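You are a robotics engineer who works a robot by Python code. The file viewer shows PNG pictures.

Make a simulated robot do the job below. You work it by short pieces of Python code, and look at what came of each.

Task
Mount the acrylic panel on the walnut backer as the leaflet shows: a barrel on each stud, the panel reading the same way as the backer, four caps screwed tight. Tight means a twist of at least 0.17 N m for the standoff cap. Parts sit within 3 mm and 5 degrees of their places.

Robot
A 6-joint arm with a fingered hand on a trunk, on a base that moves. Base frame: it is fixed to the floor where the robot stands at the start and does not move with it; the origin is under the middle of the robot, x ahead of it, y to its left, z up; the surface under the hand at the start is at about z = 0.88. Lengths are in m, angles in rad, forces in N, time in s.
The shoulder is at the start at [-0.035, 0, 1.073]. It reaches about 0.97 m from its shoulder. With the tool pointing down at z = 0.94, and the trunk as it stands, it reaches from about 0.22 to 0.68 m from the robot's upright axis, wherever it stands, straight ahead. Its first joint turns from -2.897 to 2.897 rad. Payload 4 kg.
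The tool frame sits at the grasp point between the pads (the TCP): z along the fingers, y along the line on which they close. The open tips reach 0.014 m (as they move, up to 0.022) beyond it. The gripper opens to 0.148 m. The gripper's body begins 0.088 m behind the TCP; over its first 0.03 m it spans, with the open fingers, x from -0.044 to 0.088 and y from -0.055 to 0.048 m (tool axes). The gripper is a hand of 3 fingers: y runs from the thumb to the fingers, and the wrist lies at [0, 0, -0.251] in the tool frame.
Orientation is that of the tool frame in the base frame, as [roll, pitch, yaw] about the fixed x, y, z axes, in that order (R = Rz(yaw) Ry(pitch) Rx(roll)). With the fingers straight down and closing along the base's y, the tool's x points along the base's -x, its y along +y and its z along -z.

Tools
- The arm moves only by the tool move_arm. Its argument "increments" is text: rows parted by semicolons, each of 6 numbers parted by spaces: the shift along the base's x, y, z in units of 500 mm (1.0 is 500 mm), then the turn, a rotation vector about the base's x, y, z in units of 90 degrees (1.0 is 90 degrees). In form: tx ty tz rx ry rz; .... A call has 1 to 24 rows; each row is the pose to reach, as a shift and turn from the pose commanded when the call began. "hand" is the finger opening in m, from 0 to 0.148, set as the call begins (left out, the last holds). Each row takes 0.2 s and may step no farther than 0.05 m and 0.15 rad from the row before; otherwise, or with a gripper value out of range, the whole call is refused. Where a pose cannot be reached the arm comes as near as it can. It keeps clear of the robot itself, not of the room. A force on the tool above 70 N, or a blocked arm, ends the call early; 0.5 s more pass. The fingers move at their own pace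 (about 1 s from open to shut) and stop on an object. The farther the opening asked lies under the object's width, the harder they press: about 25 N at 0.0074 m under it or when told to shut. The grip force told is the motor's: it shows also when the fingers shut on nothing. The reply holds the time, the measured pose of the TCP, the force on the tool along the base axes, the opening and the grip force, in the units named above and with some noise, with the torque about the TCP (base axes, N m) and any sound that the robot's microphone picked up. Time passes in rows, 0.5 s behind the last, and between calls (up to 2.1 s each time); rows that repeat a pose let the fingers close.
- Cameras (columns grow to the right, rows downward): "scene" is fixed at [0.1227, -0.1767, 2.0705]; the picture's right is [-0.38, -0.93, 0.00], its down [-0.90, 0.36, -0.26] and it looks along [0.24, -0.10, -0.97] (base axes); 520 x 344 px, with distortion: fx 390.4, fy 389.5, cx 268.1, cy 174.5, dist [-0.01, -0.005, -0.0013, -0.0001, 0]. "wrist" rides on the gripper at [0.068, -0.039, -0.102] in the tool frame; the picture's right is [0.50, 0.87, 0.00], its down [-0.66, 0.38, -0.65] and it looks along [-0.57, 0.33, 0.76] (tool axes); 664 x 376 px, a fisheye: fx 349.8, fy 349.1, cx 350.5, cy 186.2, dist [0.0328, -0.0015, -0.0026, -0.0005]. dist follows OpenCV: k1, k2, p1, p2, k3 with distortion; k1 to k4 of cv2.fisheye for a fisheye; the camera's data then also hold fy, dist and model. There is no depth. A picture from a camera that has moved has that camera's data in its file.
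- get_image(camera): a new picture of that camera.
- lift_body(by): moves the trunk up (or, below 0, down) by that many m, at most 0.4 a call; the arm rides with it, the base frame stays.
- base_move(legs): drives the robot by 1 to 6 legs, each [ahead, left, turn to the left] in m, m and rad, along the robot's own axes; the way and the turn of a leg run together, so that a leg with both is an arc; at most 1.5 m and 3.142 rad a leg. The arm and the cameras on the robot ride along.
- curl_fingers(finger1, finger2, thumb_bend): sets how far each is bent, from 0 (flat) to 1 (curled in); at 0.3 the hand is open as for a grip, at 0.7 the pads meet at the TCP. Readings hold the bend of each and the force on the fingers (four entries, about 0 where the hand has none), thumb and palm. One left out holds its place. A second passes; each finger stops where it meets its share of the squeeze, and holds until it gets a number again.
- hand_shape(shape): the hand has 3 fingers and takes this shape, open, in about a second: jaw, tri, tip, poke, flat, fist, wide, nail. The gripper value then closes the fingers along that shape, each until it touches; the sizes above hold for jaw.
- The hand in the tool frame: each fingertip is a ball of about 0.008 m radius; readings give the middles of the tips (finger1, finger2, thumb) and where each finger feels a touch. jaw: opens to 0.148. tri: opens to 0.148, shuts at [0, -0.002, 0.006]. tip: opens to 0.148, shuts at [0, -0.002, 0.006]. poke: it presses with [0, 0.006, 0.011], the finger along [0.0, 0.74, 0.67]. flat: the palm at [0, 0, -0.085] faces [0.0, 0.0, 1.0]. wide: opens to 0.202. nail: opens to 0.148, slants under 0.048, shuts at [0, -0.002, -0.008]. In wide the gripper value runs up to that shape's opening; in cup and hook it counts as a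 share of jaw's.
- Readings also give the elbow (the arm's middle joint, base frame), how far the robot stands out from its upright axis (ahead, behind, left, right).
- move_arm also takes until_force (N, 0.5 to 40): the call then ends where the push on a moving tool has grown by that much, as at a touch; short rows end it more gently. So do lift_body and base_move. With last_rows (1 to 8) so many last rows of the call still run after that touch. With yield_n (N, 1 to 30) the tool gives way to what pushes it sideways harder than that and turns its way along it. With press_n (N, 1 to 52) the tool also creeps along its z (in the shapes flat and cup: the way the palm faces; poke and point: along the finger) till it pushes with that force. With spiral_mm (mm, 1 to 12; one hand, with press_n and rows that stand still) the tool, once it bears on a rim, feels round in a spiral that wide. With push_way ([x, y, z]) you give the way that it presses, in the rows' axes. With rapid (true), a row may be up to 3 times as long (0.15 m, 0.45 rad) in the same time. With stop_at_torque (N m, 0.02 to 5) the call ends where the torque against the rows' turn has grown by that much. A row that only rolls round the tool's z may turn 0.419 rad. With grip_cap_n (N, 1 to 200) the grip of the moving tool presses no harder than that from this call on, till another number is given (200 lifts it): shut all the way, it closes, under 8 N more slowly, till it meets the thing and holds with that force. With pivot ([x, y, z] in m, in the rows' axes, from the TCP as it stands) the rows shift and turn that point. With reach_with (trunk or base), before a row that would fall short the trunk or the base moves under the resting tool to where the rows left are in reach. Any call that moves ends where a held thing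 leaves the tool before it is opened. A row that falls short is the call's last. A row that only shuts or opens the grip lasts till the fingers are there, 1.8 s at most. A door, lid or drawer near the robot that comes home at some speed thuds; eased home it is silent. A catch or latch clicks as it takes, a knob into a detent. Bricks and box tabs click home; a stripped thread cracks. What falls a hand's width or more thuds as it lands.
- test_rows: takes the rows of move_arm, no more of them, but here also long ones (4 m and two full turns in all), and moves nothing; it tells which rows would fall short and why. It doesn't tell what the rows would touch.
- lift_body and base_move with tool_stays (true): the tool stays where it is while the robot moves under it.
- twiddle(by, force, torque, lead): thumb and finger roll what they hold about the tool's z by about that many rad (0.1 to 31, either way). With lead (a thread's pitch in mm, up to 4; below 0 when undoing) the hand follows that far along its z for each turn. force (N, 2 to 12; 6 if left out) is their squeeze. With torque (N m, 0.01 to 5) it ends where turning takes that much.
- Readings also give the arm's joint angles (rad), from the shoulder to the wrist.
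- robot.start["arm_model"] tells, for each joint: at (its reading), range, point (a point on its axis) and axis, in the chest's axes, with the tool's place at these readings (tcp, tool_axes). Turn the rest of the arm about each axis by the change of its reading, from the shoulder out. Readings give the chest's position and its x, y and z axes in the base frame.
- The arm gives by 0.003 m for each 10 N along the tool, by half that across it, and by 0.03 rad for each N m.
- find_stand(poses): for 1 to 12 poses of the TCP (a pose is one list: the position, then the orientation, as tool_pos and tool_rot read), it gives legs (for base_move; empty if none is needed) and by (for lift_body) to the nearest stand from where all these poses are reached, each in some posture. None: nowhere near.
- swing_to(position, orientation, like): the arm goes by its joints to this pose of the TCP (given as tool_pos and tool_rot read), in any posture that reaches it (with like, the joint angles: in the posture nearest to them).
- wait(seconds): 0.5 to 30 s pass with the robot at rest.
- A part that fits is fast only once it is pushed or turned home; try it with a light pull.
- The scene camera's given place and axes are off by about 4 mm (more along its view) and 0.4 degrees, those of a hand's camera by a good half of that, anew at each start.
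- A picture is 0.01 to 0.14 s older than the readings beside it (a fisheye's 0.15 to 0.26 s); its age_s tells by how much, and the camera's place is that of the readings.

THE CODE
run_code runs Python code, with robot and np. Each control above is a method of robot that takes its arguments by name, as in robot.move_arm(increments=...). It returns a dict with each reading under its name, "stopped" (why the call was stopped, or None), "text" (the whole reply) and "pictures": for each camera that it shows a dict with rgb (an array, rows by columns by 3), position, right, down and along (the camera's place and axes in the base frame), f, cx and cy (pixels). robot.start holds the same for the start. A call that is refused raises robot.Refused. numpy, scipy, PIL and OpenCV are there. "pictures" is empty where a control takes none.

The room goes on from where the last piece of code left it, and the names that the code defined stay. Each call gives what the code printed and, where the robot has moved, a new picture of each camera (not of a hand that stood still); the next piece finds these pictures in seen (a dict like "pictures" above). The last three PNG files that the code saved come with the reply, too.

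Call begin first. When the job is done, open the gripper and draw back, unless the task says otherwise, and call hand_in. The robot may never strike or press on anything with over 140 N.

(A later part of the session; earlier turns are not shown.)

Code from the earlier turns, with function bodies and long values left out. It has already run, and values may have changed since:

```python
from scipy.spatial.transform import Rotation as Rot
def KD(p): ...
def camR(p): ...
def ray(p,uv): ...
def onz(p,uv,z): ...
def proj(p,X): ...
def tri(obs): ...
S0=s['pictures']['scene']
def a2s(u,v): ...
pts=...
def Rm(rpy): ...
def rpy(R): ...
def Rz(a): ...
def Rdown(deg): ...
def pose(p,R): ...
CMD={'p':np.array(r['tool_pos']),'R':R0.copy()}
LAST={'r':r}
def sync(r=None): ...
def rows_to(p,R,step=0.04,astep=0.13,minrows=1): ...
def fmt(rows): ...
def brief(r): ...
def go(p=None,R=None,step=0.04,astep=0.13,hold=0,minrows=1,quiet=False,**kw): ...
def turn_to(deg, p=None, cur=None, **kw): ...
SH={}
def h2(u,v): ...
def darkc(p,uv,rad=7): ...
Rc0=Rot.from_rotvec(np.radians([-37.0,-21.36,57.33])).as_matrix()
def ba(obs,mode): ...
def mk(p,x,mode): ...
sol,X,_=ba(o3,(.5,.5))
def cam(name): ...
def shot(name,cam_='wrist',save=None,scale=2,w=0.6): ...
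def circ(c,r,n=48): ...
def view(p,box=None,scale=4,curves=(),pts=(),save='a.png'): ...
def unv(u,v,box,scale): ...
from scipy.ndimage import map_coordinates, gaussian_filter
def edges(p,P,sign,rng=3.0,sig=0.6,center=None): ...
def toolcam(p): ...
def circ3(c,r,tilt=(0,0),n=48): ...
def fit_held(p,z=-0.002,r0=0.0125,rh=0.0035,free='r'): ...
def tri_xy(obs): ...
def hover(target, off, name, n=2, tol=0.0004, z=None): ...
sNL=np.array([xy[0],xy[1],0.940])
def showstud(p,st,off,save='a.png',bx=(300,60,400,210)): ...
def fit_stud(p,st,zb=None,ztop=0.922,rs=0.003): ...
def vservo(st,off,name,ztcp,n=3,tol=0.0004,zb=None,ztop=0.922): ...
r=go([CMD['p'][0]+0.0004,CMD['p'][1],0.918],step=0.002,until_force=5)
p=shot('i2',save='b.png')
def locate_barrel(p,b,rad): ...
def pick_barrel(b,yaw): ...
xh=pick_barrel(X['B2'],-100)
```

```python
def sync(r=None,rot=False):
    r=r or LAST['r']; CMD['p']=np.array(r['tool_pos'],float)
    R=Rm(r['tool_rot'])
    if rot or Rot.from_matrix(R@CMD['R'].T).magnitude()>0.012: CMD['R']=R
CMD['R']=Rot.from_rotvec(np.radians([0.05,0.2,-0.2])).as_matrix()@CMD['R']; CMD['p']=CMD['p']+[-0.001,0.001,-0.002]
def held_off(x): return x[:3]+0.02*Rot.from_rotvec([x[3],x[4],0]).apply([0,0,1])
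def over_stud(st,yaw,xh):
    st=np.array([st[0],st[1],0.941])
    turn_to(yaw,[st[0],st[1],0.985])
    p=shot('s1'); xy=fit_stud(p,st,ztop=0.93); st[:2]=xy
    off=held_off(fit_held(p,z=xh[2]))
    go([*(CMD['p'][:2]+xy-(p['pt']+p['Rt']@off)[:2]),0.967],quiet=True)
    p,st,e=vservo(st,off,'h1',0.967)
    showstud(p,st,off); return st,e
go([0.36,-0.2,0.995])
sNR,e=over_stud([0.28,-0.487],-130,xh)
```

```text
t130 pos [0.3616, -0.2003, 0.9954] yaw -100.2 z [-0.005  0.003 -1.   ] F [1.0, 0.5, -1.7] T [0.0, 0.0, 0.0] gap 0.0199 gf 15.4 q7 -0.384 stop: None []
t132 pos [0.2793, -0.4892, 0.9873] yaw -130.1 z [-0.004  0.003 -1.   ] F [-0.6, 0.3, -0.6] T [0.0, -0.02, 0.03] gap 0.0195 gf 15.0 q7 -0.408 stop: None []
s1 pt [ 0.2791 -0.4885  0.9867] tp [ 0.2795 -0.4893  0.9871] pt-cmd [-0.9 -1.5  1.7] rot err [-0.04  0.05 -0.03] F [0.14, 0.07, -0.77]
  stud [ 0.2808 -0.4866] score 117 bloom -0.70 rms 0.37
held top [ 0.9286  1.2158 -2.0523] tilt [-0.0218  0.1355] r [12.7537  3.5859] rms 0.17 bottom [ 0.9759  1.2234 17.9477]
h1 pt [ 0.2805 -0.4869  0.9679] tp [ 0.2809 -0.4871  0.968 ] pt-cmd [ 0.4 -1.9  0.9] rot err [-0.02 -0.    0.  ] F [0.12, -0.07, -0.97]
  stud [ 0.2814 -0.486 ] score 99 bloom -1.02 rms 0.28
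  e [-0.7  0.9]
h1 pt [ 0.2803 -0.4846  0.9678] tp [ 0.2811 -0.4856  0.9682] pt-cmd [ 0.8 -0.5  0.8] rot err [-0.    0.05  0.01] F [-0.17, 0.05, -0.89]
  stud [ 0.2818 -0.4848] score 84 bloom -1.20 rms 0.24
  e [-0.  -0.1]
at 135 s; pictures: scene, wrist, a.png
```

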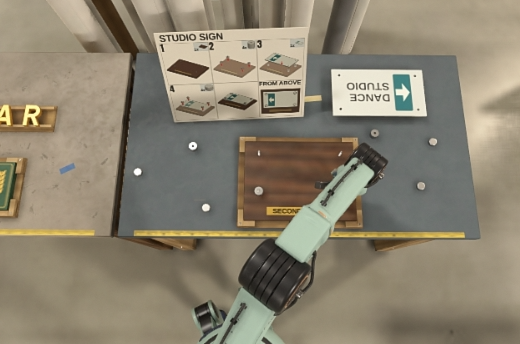

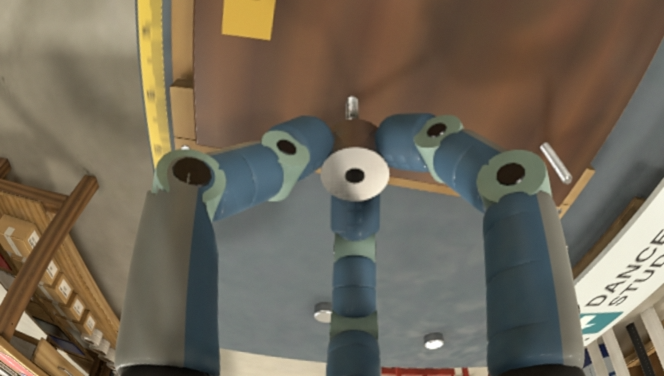

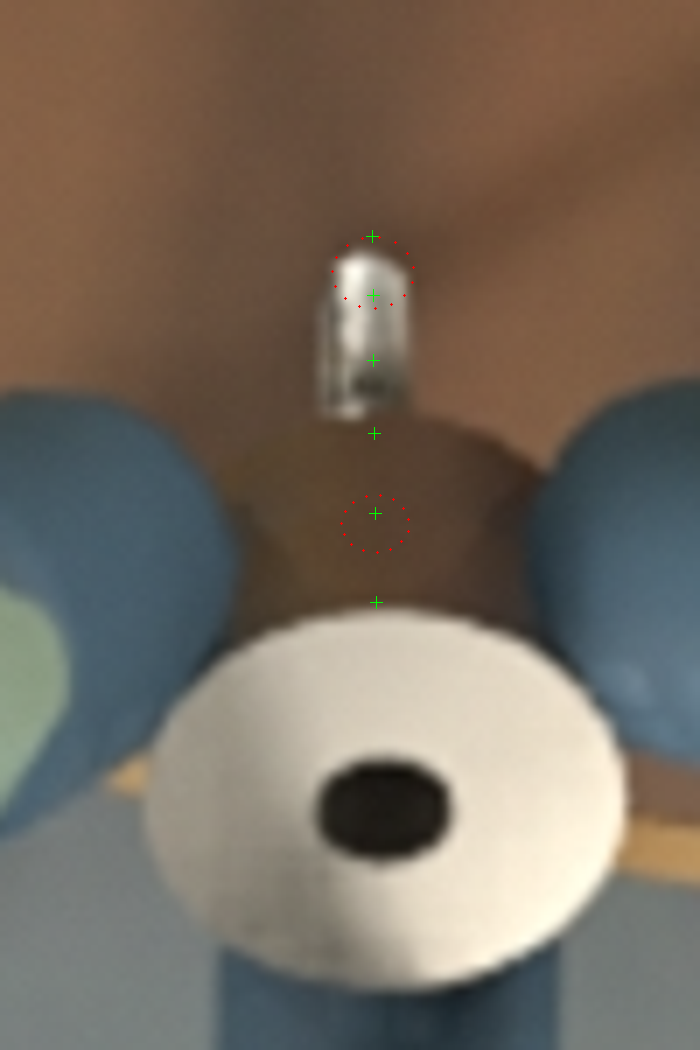

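```python
def nudge(right_mm,fwd_mm,dz=0):
    p=cam(list(SH)[-1]) if 0 else None
    R=CMD['R']@Rc0; rt=R[:,0].copy(); rt[2]=0; fw=R[:,2].copy(); fw[2]=0; rt/=np.linalg.norm(rt); fw/=np.linalg.norm(fw)
    return go(CMD['p']+rt*right_mm/1000+fw*fwd_mm/1000+[0,0,dz],quiet=True)
nudge(-0.9,0.8)
def lower_barrel():
    r=go([CMD['p'][0],CMD['p'][1],0.946],step=0.002,until_force=4)
    if r['stopped']:
        shot('i1',save='a.png'); return False
    r=go([CMD['p'][0],CMD['p'][1],0.917],step=0.002,until_force=5)
    p=shot('i2',save='b.png')
    if r['stopped'] and r['tool_pos'][2]<0.9275:
        go(hand=0.045,hold=5); go(CMD['p']+[0,0,0.068],step=0.02); shot('i3',save='a.png'); return True
    return False
print(lower_barrel())
```

```text
t139 pos [0.2805, -0.4858, 0.947] yaw -129.9 z [ 0. -0. -1.] F [0.1, -1.3, -1.1] T [0.02, 0.0, -0.01] gap 0.0184 gf 14.9 q7 -0.414 stop: None []
t142 pos [0.2799, -0.4876, 0.925] yaw -129.9 z [ 0. -0. -1.] F [-0.6, 0.1, 1.1] T [0.05, -0.02, 0.0] gap 0.0185 gf 15.2 q7 -0.419 stop: stopped in row 14: the force on the tool changed by as much as was asked; the commanded pose now lies on the row's line, as far along as the tool got []
i2 pt [ 0.2791 -0.4876  0.9245] tp [ 0.2799 -0.4876  0.925 ] pt-cmd [-0.8  0.  -0.5] rot err [-0.04  0.04 -0.03] F [-0.33, -0.18, 1.02]
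t145 pos [0.2799, -0.4876, 0.9247] yaw -129.9 z [ 0. -0. -1.] F [-0.15, -0.1, 0.47] T [-0.01, 0.02, 0.01] gap 0.0469 gf 0.0 q7 -0.419 stop: None []
t146 pos [0.2784, -0.4872, 0.9922] yaw -129.9 z [ 0. -0. -1.] F [-0.5, -0.6, -0.3] T [0.03, -0.01, 0.03] gap 0.0469 gf 0.1 q7 -0.408 stop: None []
i3 pt [ 0.2788 -0.487   0.9911] tp [ 0.2787 -0.4872  0.9919] pt-cmd [-1.1  0.6 -1.9] rot err [-0.01  0.06  0.01] F [-0.01, 0.05, 0.21]
True
at 147 s; pictures: scene, wrist, b.png, a.png
```

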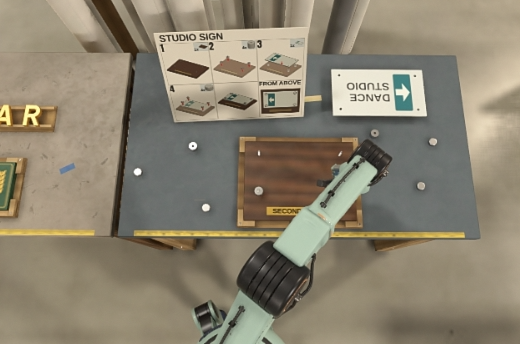

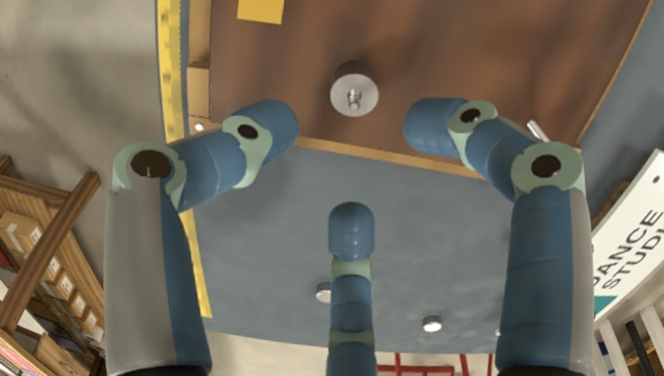

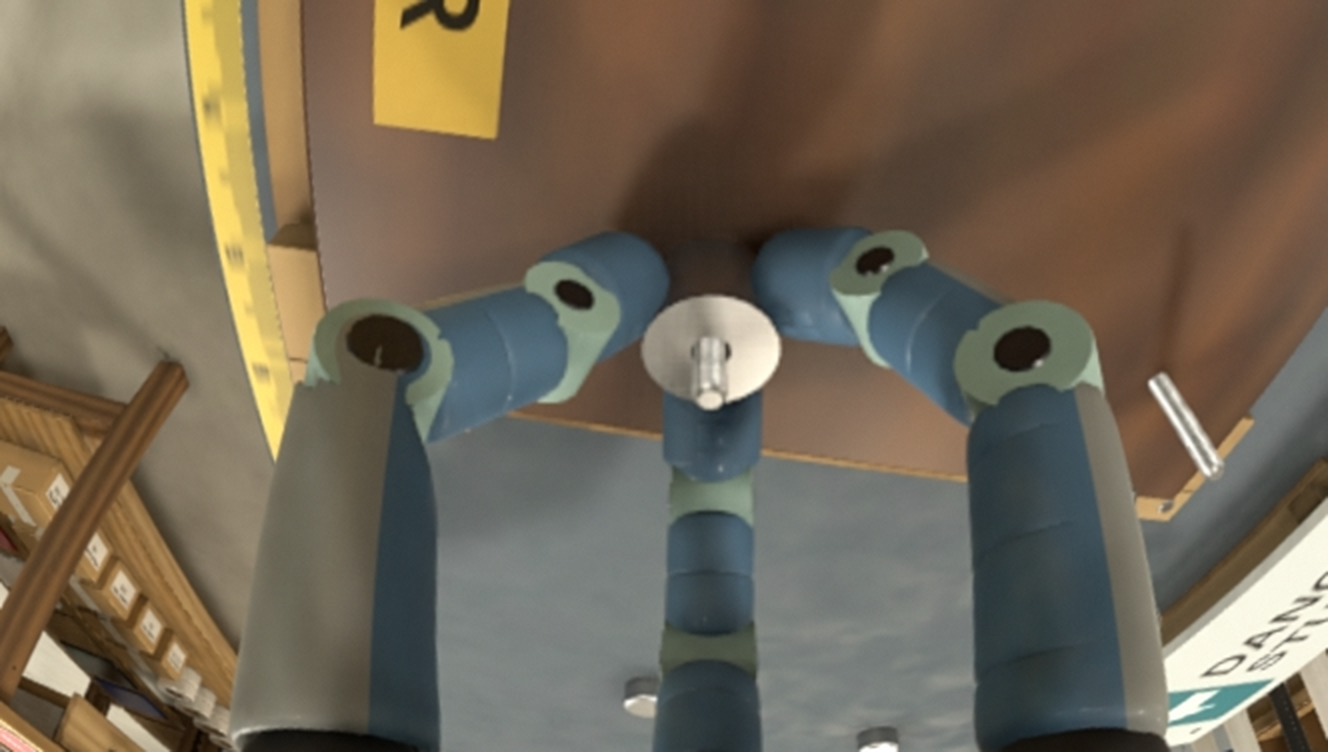

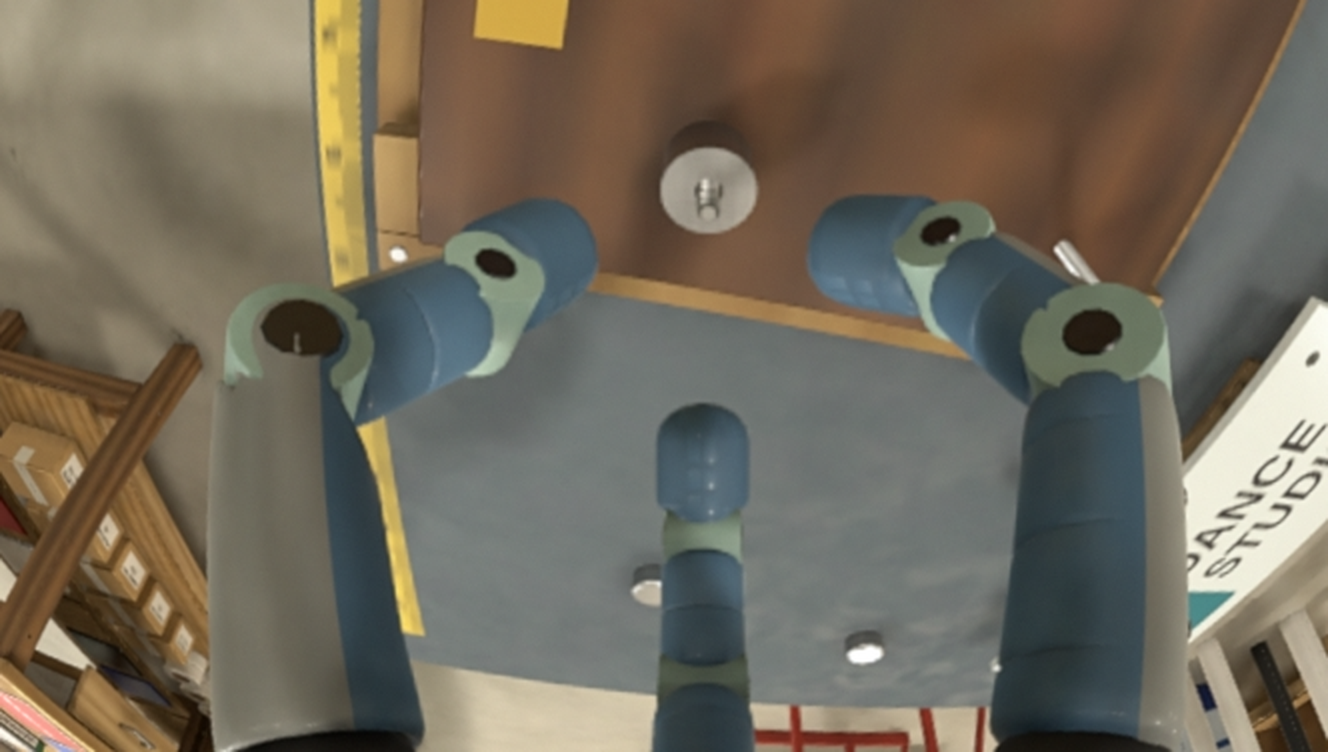

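```python
turn_to(-90,[0.45,-0.25,1.0])
xh=pick_barrel([0.590,-0.1175],-60)
sFL,e=over_stud([0.4865,-0.302],-70,xh)
```

```text
t149 pos [0.4474, -0.2476, 1.0003] yaw -89.9 z [ 0.  0. -1.] F [0.7, 0.0, 0.0] T [-0.02, -0.01, 0.02] gap 0.0469 gf 0.1 q7 -0.546 stop: None []
t150 pos [0.5888, -0.1158, 0.986] yaw -59.7 z [-0.     0.002 -1.   ] F [-0.6, 0.3, 0.2] T [-0.03, 0.01, 0.03] gap 0.0507 gf 0.0 q7 -0.733 stop: None []
g3 pt [ 0.5875 -0.1161  0.9504] tp [ 0.5885 -0.1159  0.951 ] pt-cmd [-2.5  1.4 -4.6] rot err [ 0.03 -0.13  0.18] F [0.33, 0.07, 0.06]
  barrel [ 0.5915 -0.1187  0.9   ] ring 181 centre 64
g4 pt [ 0.5906 -0.1175  0.924 ] tp [ 0.5909 -0.117   0.9238] pt-cmd [-0.8  1.1 -1. ] rot err [ 0.08 -0.18  0.23] F [-0.25, -0.15, 0.59]
  barrel [ 0.593  -0.1178  0.9   ] ring 202 centre 59
t154 pos [0.5942, -0.1188, 0.8991] yaw -59.8 z [ 0.002 -0.    -1.   ] F [-0.9, -0.7, -0.3] T [-0.03, 0.02, 0.0] gap 0.0507 gf 0.0 q7 -0.737 stop: None []
g5 pt [ 0.594  -0.119   0.8989] tp [ 0.5941 -0.1188  0.8993] pt-cmd [ 0.1 -0.1 -0. ] rot err [ 0.07 -0.12  0.2 ] F [0.22, 0.27, -0.01]
  barrel [ 0.593  -0.1188  0.9   ] ring 169 centre 45
t158 pos [0.5942, -0.1188, 0.8991] yaw -59.8 z [ 0.002 -0.    -1.   ] F [-0.08, 0.03, 0.08] T [0.0, -0.01, 0.02] gap 0.0229 gf 10.6 q7 -0.738 stop: None []
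[9.1, 9.1, 0.0, 0.0, 9.4, 0.1]
t159 pos [0.5934, -0.1176, 0.9905] yaw -59.8 z [ 0.002 -0.    -1.   ] F [0.0, -0.7, -0.4] T [0.02, 0.0, 0.01] gap 0.0231 gf 14.9 q7 -0.733 stop: None []
g7 pt [ 0.5926 -0.1173  0.9899] tp [ 0.5936 -0.1175  0.9901] pt-cmd [-1.2  1.6 -0.1] rot err [ 0.05 -0.15  0.21] F [-0.23, -0.34, -0.57]
held top [-0.3155  0.4613 -1.0676] tilt [-0.2813 -0.3162] r [12.8948  3.5986] rms 0.24 bottom [-0.4259  0.5595 18.9319]
t162 pos [0.4846, -0.3023, 0.987] yaw -70.0 z [ 0.003  0.002 -1.   ] F [0.0, 0.4, 0.0] T [0.01, 0.01, 0.02] gap 0.0231 gf 14.8 q7 -0.942 stop: None []
s1 pt [ 0.4851 -0.3021  0.9859] tp [ 0.4849 -0.302   0.9865] pt-cmd [-1.4 -0.1  0.9] rot err [ 0.04 -0.07 -0.05] F [0.14, 0.03, -0.65]
  stud [ 0.4867 -0.301 ] score 164 bloom 0.09 rms 0.24
held top [ 0.3152  0.3706 -1.0676] tilt [ 0.0254 -0.1203] r [12.8366  3.6404] rms 0.18 bottom [ 0.2732  0.3617 18.9324]
h1 pt [ 0.4853 -0.3001  0.9675] tp [ 0.4862 -0.3001  0.9676] pt-cmd [-2.5  1.1  0.5] rot err [ 0.04 -0.06 -0.01] F [0.13, -0.09, -0.62]
  stud [ 0.4858 -0.3006] score 163 bloom 0.02 rms 0.17
  e [ 0.2 -0.9]
h1 pt [ 0.4853 -0.3001  0.9675] tp [ 0.4862 -0.3001  0.9676] pt-cmd [-2.7  2.   0.5] rot err [ 0.04 -0.06 -0.01] F [-0.02, 0.04, -0.49]
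  stud [ 0.4859 -0.3007] score 158 bloom 0.01 rms 0.14
  e [ 0.3 -1. ]
h1 pt [ 0.4863 -0.3006  0.9667] tp [ 0.4872 -0.3002  0.9668] pt-cmd [-2.1  2.5 -0.3] rot err [-0.01 -0.08 -0.  ] F [-0.21, 0.1, -0.72]
  stud [ 0.4857 -0.3007] score 167 bloom 0.09 rms 0.27
  e [-0.9 -0.4]
h1 pt [ 0.4864 -0.3017  0.9677] tp [ 0.4871 -0.3016  0.9678] pt-cmd [-1.1  1.9  0.7] rot err [-0.01 -0.08 -0.04] F [0.11, -0.17, -0.98]
  stud [ 0.4862 -0.301 ] score 154 bloom -0.00 rms 0.16
  e [-0.4  0.4]
at 167 s; pictures: scene, wrist, a.png
```

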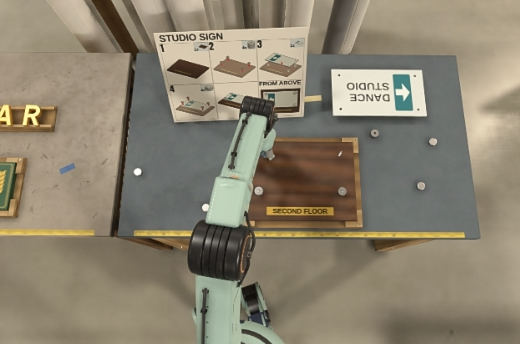

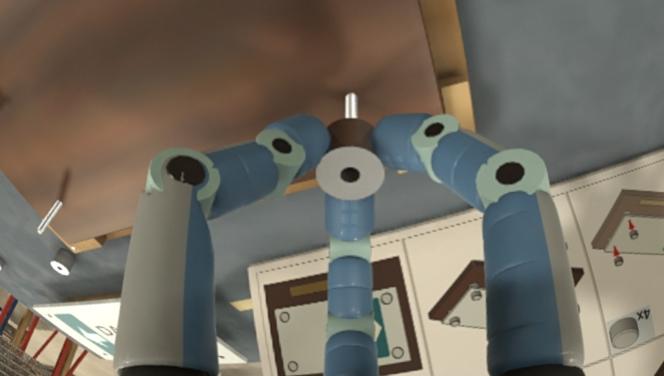

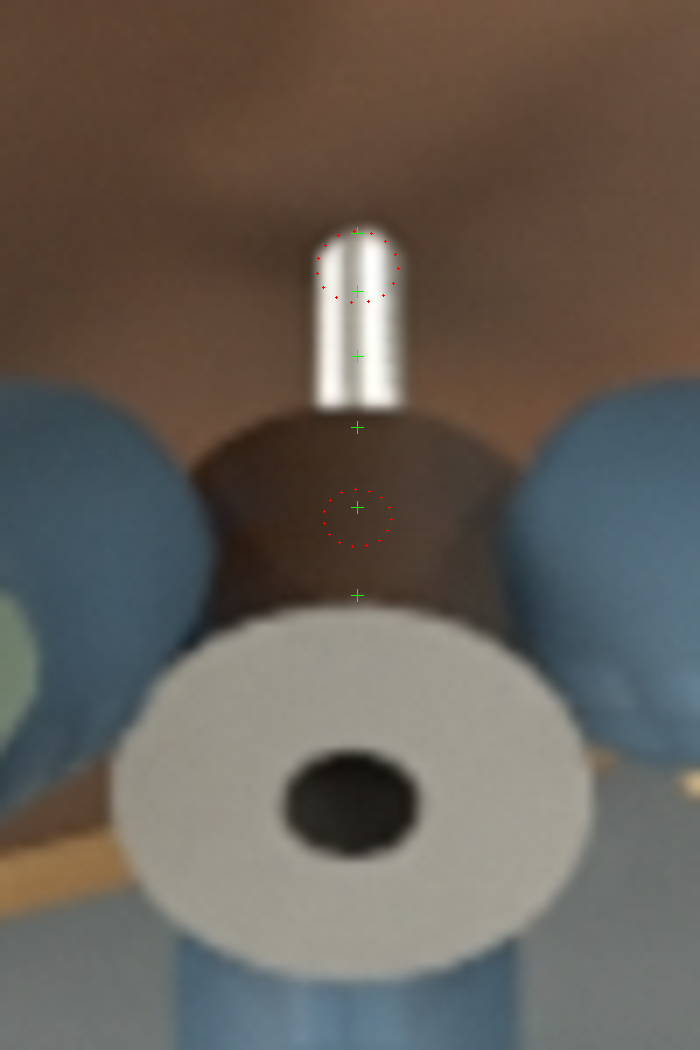

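```python
print(lower_barrel())
```

```text
t169 pos [0.4864, -0.3012, 0.9442] yaw -70.0 z [ 0.002 -0.    -1.   ] F [0.6, 0.1, -0.7] T [-0.02, -0.01, -0.02] gap 0.0216 gf 14.6 q7 -0.941 stop: None []
t172 pos [0.4879, -0.3028, 0.9247] yaw -70.0 z [-0.001  0.002 -1.   ] F [0.7, -0.1, 1.3] T [-0.04, -0.01, 0.02] gap 0.0223 gf 15.3 q7 -0.941 stop: stopped in row 14: the force on the tool changed by as much as was asked; the commanded pose now lies on the row's line, as far along as the tool got []
i2 pt [ 0.4869 -0.3017  0.9243] tp [ 0.488  -0.3028  0.9247] pt-cmd [-1.   1.1 -0.4] rot err [ 0.11  0.05 -0.02] F [0.15, 0.3, 1.33]
t175 pos [0.488, -0.3028, 0.9244] yaw -70.0 z [ 0.001  0.002 -1.   ] F [0.06, -0.02, 0.44] T [0.0, -0.04, -0.02] gap 0.0464 gf 0.1 q7 -0.942 stop: None []
t176 pos [0.4884, -0.304, 0.9935] yaw -70.0 z [ 0.001  0.002 -1.   ] F [0.1, -0.3, -0.5] T [0.01, 0.0, -0.04] gap 0.0464 gf 0.0 q7 -0.937 stop: None []
i3 pt [ 0.4873 -0.3027  0.9925] tp [ 0.4884 -0.3038  0.9932] pt-cmd [-0.6  0.1 -0.2] rot err [ 0.1  -0.01  0.  ] F [-0.24, 0.33, 0.17]
True
at 177 s; pictures: scene, wrist, b.png, a.png
```

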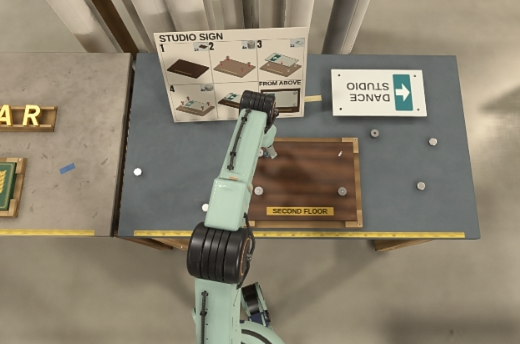

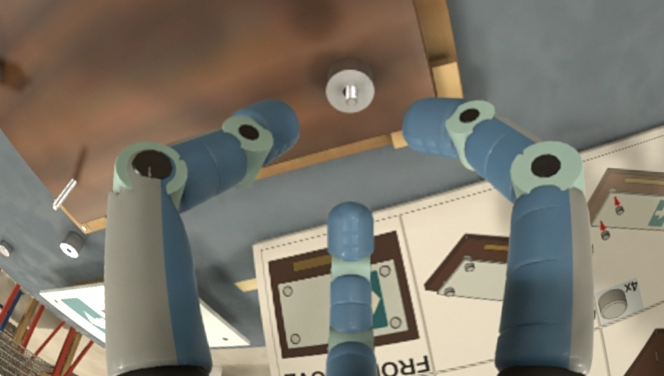

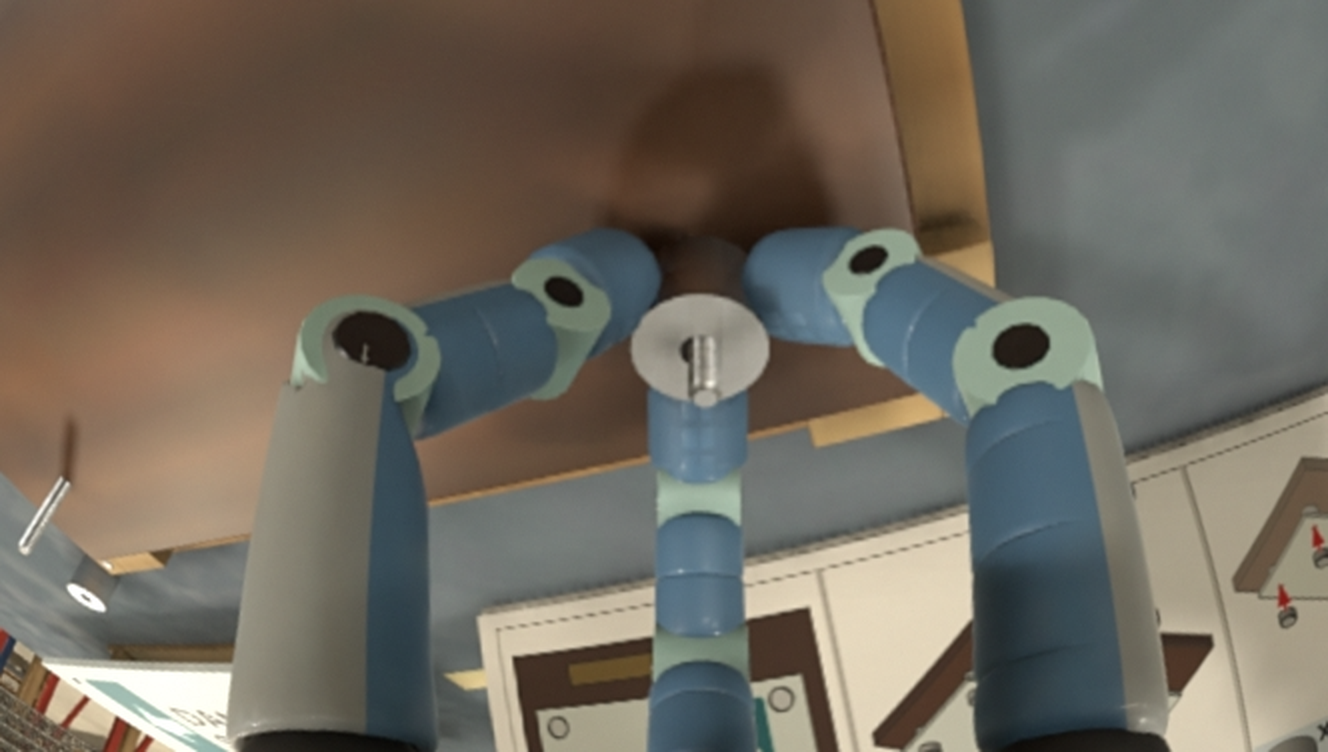

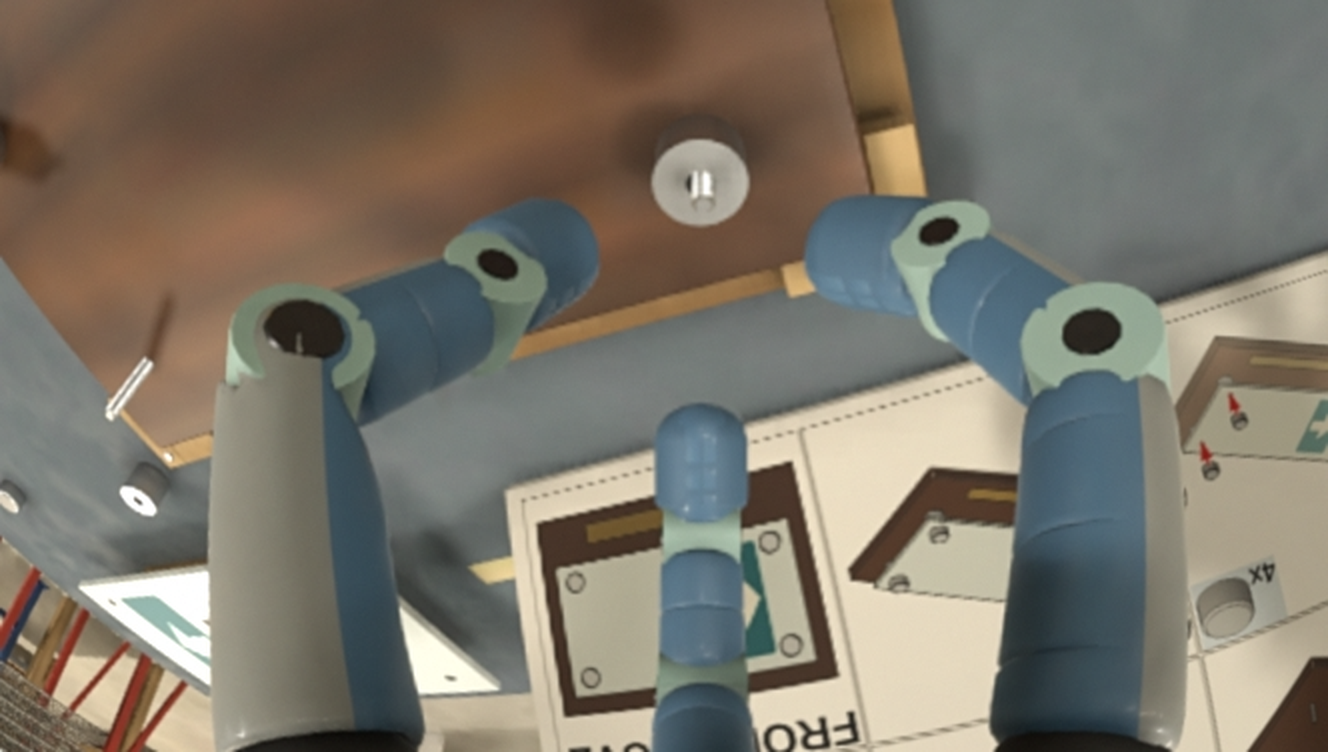

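```python
turn_to(-100,[0.40,-0.47,1.02],hand=0.148,hold=4); shot('p1',save='a.png')
turn_to(-70,[0.30,-0.55,1.0]); shot('p2',save='b.png')
turn_to(-100,[0.36,-0.52,0.975]); shot('p3',save='c.png')
```

```text
t179 pos [0.4, -0.4702, 1.021] yaw -99.9 z [ 0.002 -0.    -1.   ] F [-0.25, 0.06, 0.17] T [0.01, 0.0, 0.0] gap 0.148 gf 0.1 q7 -0.721 stop: None []
p1 pt [ 0.3998 -0.4696  1.0211] tp [ 0.4    -0.4702  1.021 ] pt-cmd [-0.2  0.4  1.1] rot err [ 0.04 -0.13  0.08] F [-0.01, 0.29, 0.08]
t181 pos [0.2989, -0.5488, 0.999] yaw -70.0 z [ 0.006  0.    -1.   ] F [-0.4, -0.7, 0.6] T [0.03, 0.0, 0.02] gap 0.148 gf 0.0 q7 -1.457 stop: None []
p2 pt [ 0.2994 -0.548   0.9988] tp [ 0.299  -0.5487  0.999 ] pt-cmd [-0.6  2.  -1.2] rot err [ 0.11 -0.29 -0.22] F [-0.04, -0.21, -0.16]
t183 pos [0.3593, -0.5196, 0.9755] yaw -100.1 z [-0.003  0.002 -1.   ] F [0.9, -0.7, 1.4] T [0.0, -0.02, 0.02] gap 0.148 gf 0.1 q7 -0.817 stop: None []
p3 pt [ 0.3589 -0.5198  0.9754] tp [ 0.3594 -0.52    0.9753] pt-cmd [-1.1  0.2  0.4] rot err [0.21 0.16 0.05] F [-0.06, -0.29, 0.01]
at 184 s; pictures: scene, wrist, a.png, b.png, c.png
```

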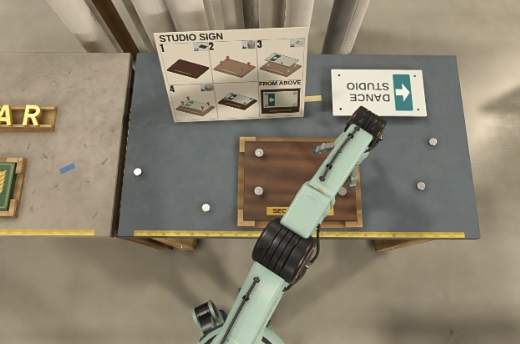

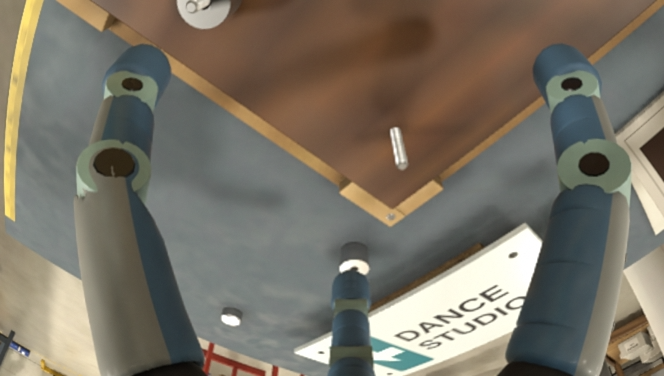

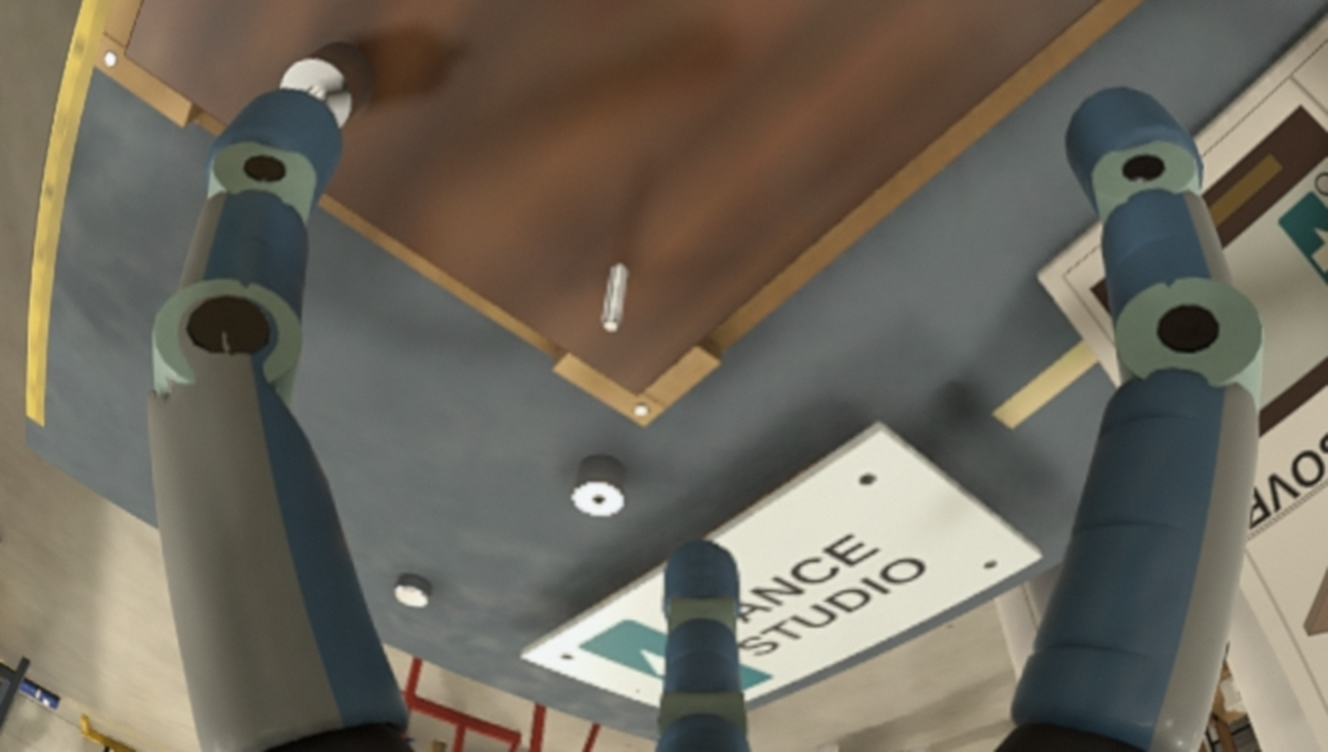

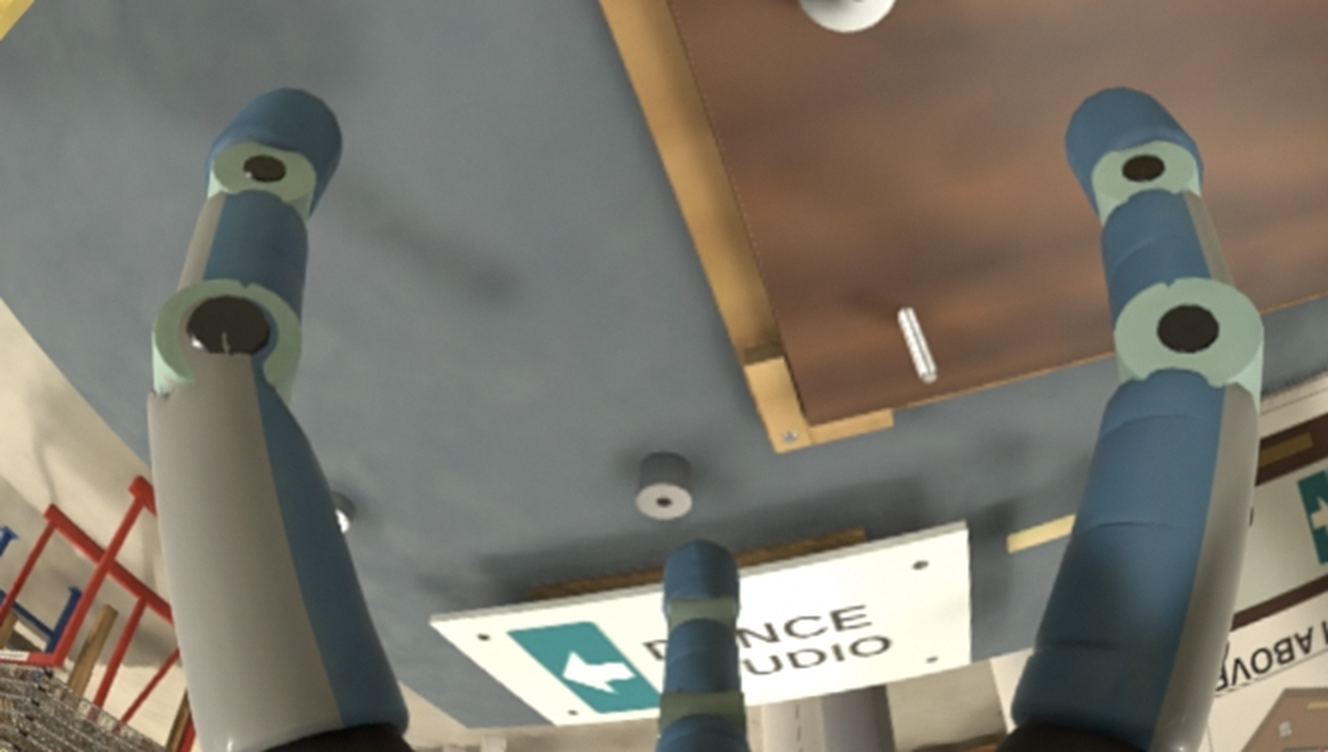

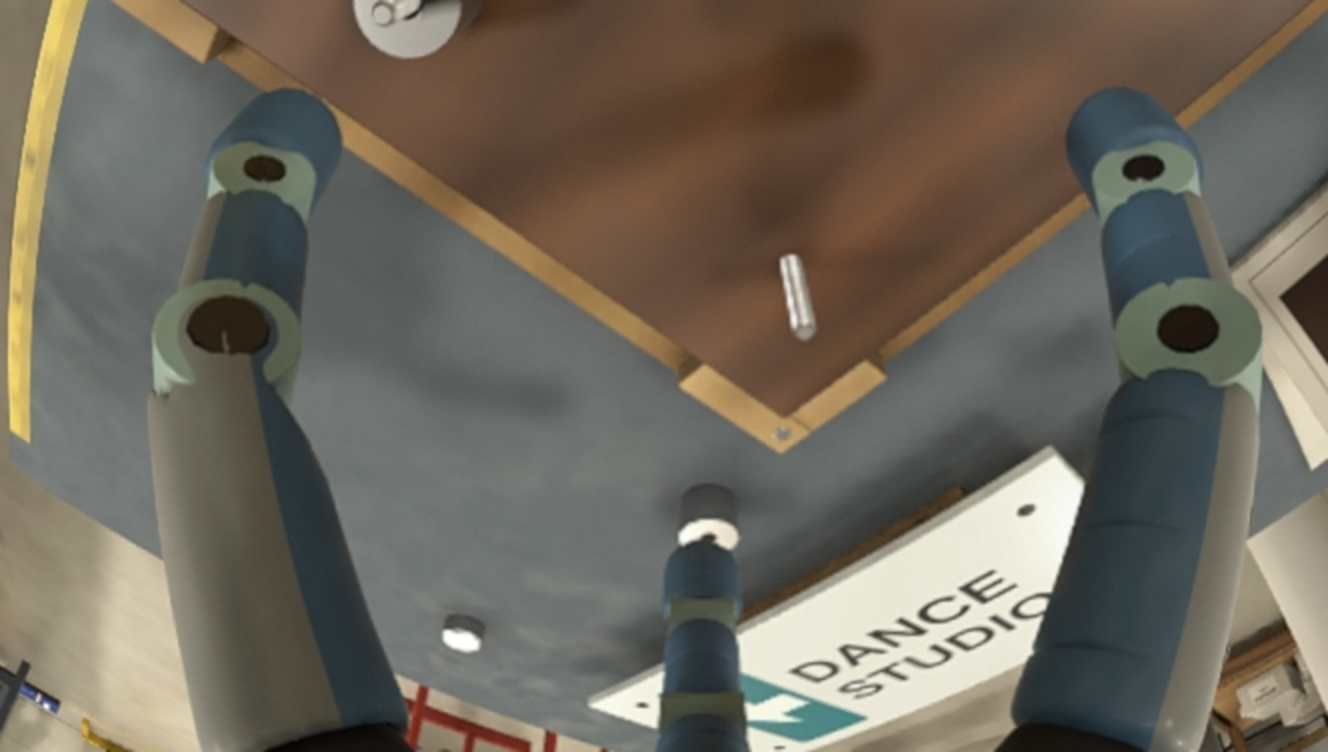

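```python
O={'p4':{'p1':(880,427),'p2':(966,527),'p3':(1050,452)},'p3':{'p1':(523,657),'p2':(432,621),'p3':(590,704)},
'h4':{'p1':(867,479),'p2':(920,565),'p3':(1026,510)},'h3':{'p1':(567,657),'p2':(484,637),'p3':(642,705)},
'h1':{'p1':(990,564),'p2':(932,660)},'p1':{'p1':(1042,555)},'h2':{'p2':(572,712),'p3':(780,746),'p1':(638,690)},'B4':{'p1':(598,499),'p2':(664,501)},'C3':{'p1':(412,594),'p3':(461,638)}}
PX={}
for n,d in O.items():
    ob=[(cam(k),h2(*uv)) for k,uv in d.items()]
    PX[n],res=tri(ob+[(S0,a2s(*pts[n]))]); print(n,PX[n],res, tri(ob)[0] if len(ob)>1 else '')
for a_,b_ in [('p4','p3'),('p4','p1'),('h4','h3'),('h4','h1'),('h3','h2')]: print(a_,b_,np.linalg.norm(PX[a_]-PX[b_]))
for z in (0.92,0.93,0.94):
    Q={k:onz(S0,a2s(*pts[k]),z) for k in['p1','p2','p3','p4','h1','h2','h3','h4']}
    print(z,[round(np.linalg.norm(Q[a_]-Q[b_]),4) for a_,b_ in [('p4','p3'),('p1','p2'),('p4','p1'),('p3','p2'),('h4','h3'),('h4','h1')]])
print(np.linalg.norm(sNL[:2]-sNR[:2]),np.linalg.norm(sNL[:2]-sFL[:2]))
print(fit_stud(cam('p3'),[0.392,-0.533]))
```

```text
p4 [ 0.5128 -0.5618  0.9169] [array([-2.8, -1.5]), array([ 3.2, -1. ]), array([ 2.7, -2.2]), array([ 1.5, -0.9])] [ 0.519  -0.5673  0.9118]
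p3 [ 0.4037 -0.8356  0.9173] [array([-2.9, -1.7]), array([0.3, 0.1]), array([-1.6, -0.2]), array([-0.7, -1.8])] [ 0.4082 -0.846   0.9129]
h4 [ 0.5239 -0.5928  0.9185] [array([-2.4, -0.9]), array([ 2.9, -0.6]), array([ 1.1, -1.2]), array([ 0.9, -0.7])] [ 0.5302 -0.5983  0.9136]
h3 [ 0.4312 -0.8187  0.9195] [array([-2.8, -1.1]), array([ 1.3, -0.2]), array([-1.2, -0. ]), array([-0.4, -1.3])] [ 0.4364 -0.8305  0.9143]
h1 [ 0.6351 -0.6379  0.9171] [array([-0.8, -0.4]), array([ 2.3, -0.8]), array([ 0.8, -0.4])] [ 0.6421 -0.6434  0.9134]
p1 [ 0.6635 -0.6202  0.9183] [array([ 0.9, -0.4]), array([0.3, 0.1])] 
h2 [ 0.5208 -0.8509  0.9261] [array([-3.1, -1.5]), array([-9.9,  1.7]), array([18.7,  6.3]), array([-0.2,  4.6])] [ 0.4848 -0.7865  0.9512]
B4 [ 0.4132 -0.6611  0.9076] [array([-3.4, -1.7]), array([ 2.9, -0.6]), array([ 0.5, -1. ])] [ 0.4181 -0.6693  0.9016]
C3 [ 0.3228 -0.8237  0.8967] [array([-2.4, -1.3]), array([-1.1, -1.1]), array([-0.3, -1.6])] [ 0.3241 -0.843   0.8881]
p4 p3 0.29477134327991555
p4 p1 0.161619156615507
h4 h3 0.2442212699194589
h4 h1 0.1200220982059968
h3 h2 0.09548550458075299
0.92 [np.float64(0.3004), np.float64(0.2999), np.float64(0.1653), np.float64(0.1637), np.float64(0.248), np.float64(0.1201)]
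0.93 [np.float64(0.2978), np.float64(0.2973), np.float64(0.1639), np.float64(0.1623), np.float64(0.2459), np.float64(0.119)]
0.94 [np.float64(0.2952), np.float64(0.2947), np.float64(0.1625), np.float64(0.1609), np.float64(0.2437), np.float64(0.118)]
0.24819171621192038 0.11930012221841328
  stud [ 0.3914 -0.5335] score 130 bloom 0.14 rms 0.33
[ 0.3914 -0.5335]
at 184 s; pictures: none, as the robot has not moved
```

```python
HD=np.radians(-22.0); A_=np.array([np.cos(HD),np.sin(HD),0]); R_=np.array([np.sin(HD),-np.cos(HD),0])
def ar(X): X=np.array(X,float); return np.array([X[:2]@A_[:2],X[:2]@R_[:2]])
def xy(a,r,z): return a*A_+r*R_+[0,0,z]
print('backer dir',np.degrees(np.arctan2(*(sNR-sNL)[1::-1]))+90)
turn_to(-200,[0.22,-0.36,1.05]); 
r=robot.hand_shape(shape='wide'); go(hand=0.202,hold=4); p=shot('w1',save='a.png'); print(p['rd']['fingertips'],p['rd']['bend'],p['rd']['stands out'])
S=shot('S1','scene')
view(S,(150,200,520,344),4,save='b.png')
for uv in [(376,250),(430,240),(252,285),(207,305),(170,250),(195,248)]:
    print(uv,ar(onz(S,uv,0)),ar(onz(S,uv,0.3)))
```

```text
backer dir -22.319974172813886
t187 pos [0.2176, -0.3595, 1.0483] yaw 160.1 z [ 0.002 -0.008 -1.   ] F [-0.6, -0.2, 0.0] T [0.01, 0.01, 0.01] gap 0.148 gf 0.1 q7 0.808 stop: None []
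t189 pos [0.2181, -0.3599, 1.048] yaw 160.3 z [ 0.    -0.006 -1.   ] F [-0.07, 0.12, 0.09] T [0.06, 0.02, 0.02] gap 0.2019 gf 0.0 q7 0.806 stop: None []
w1 pt [ 0.2184 -0.3596  1.0481] tp [ 0.2181 -0.3599  1.048 ] pt-cmd [-1.6  0.4 -1.9] rot err [-0.37 -0.02  0.3 ] F [0.1, 0.21, 0.54]
[[0.0952, 0.0549, -0.0118], [-0.0951, 0.0552, -0.0122], [0.0002, -0.1092, -0.0132]] [0.05, 0.04, 0.0] [0.325, 0.302, 0.356, 0.457]
(376, 250) [0.3216 0.6823] [0.3011 0.6005]
(430, 240) [0.3723 0.9711] [0.3444 0.8475]
(252, 285) [0.1468 0.0356] [0.1516 0.0475]
(207, 305) [ 0.0494 -0.1908] [ 0.0684 -0.1461]
(170, 250) [ 0.3242 -0.3944] [ 0.3033 -0.3202]
(195, 248) [ 0.3344 -0.2641] [ 0.312  -0.2088]
at 190 s; pictures: scene, wrist, a.png, b.png
```

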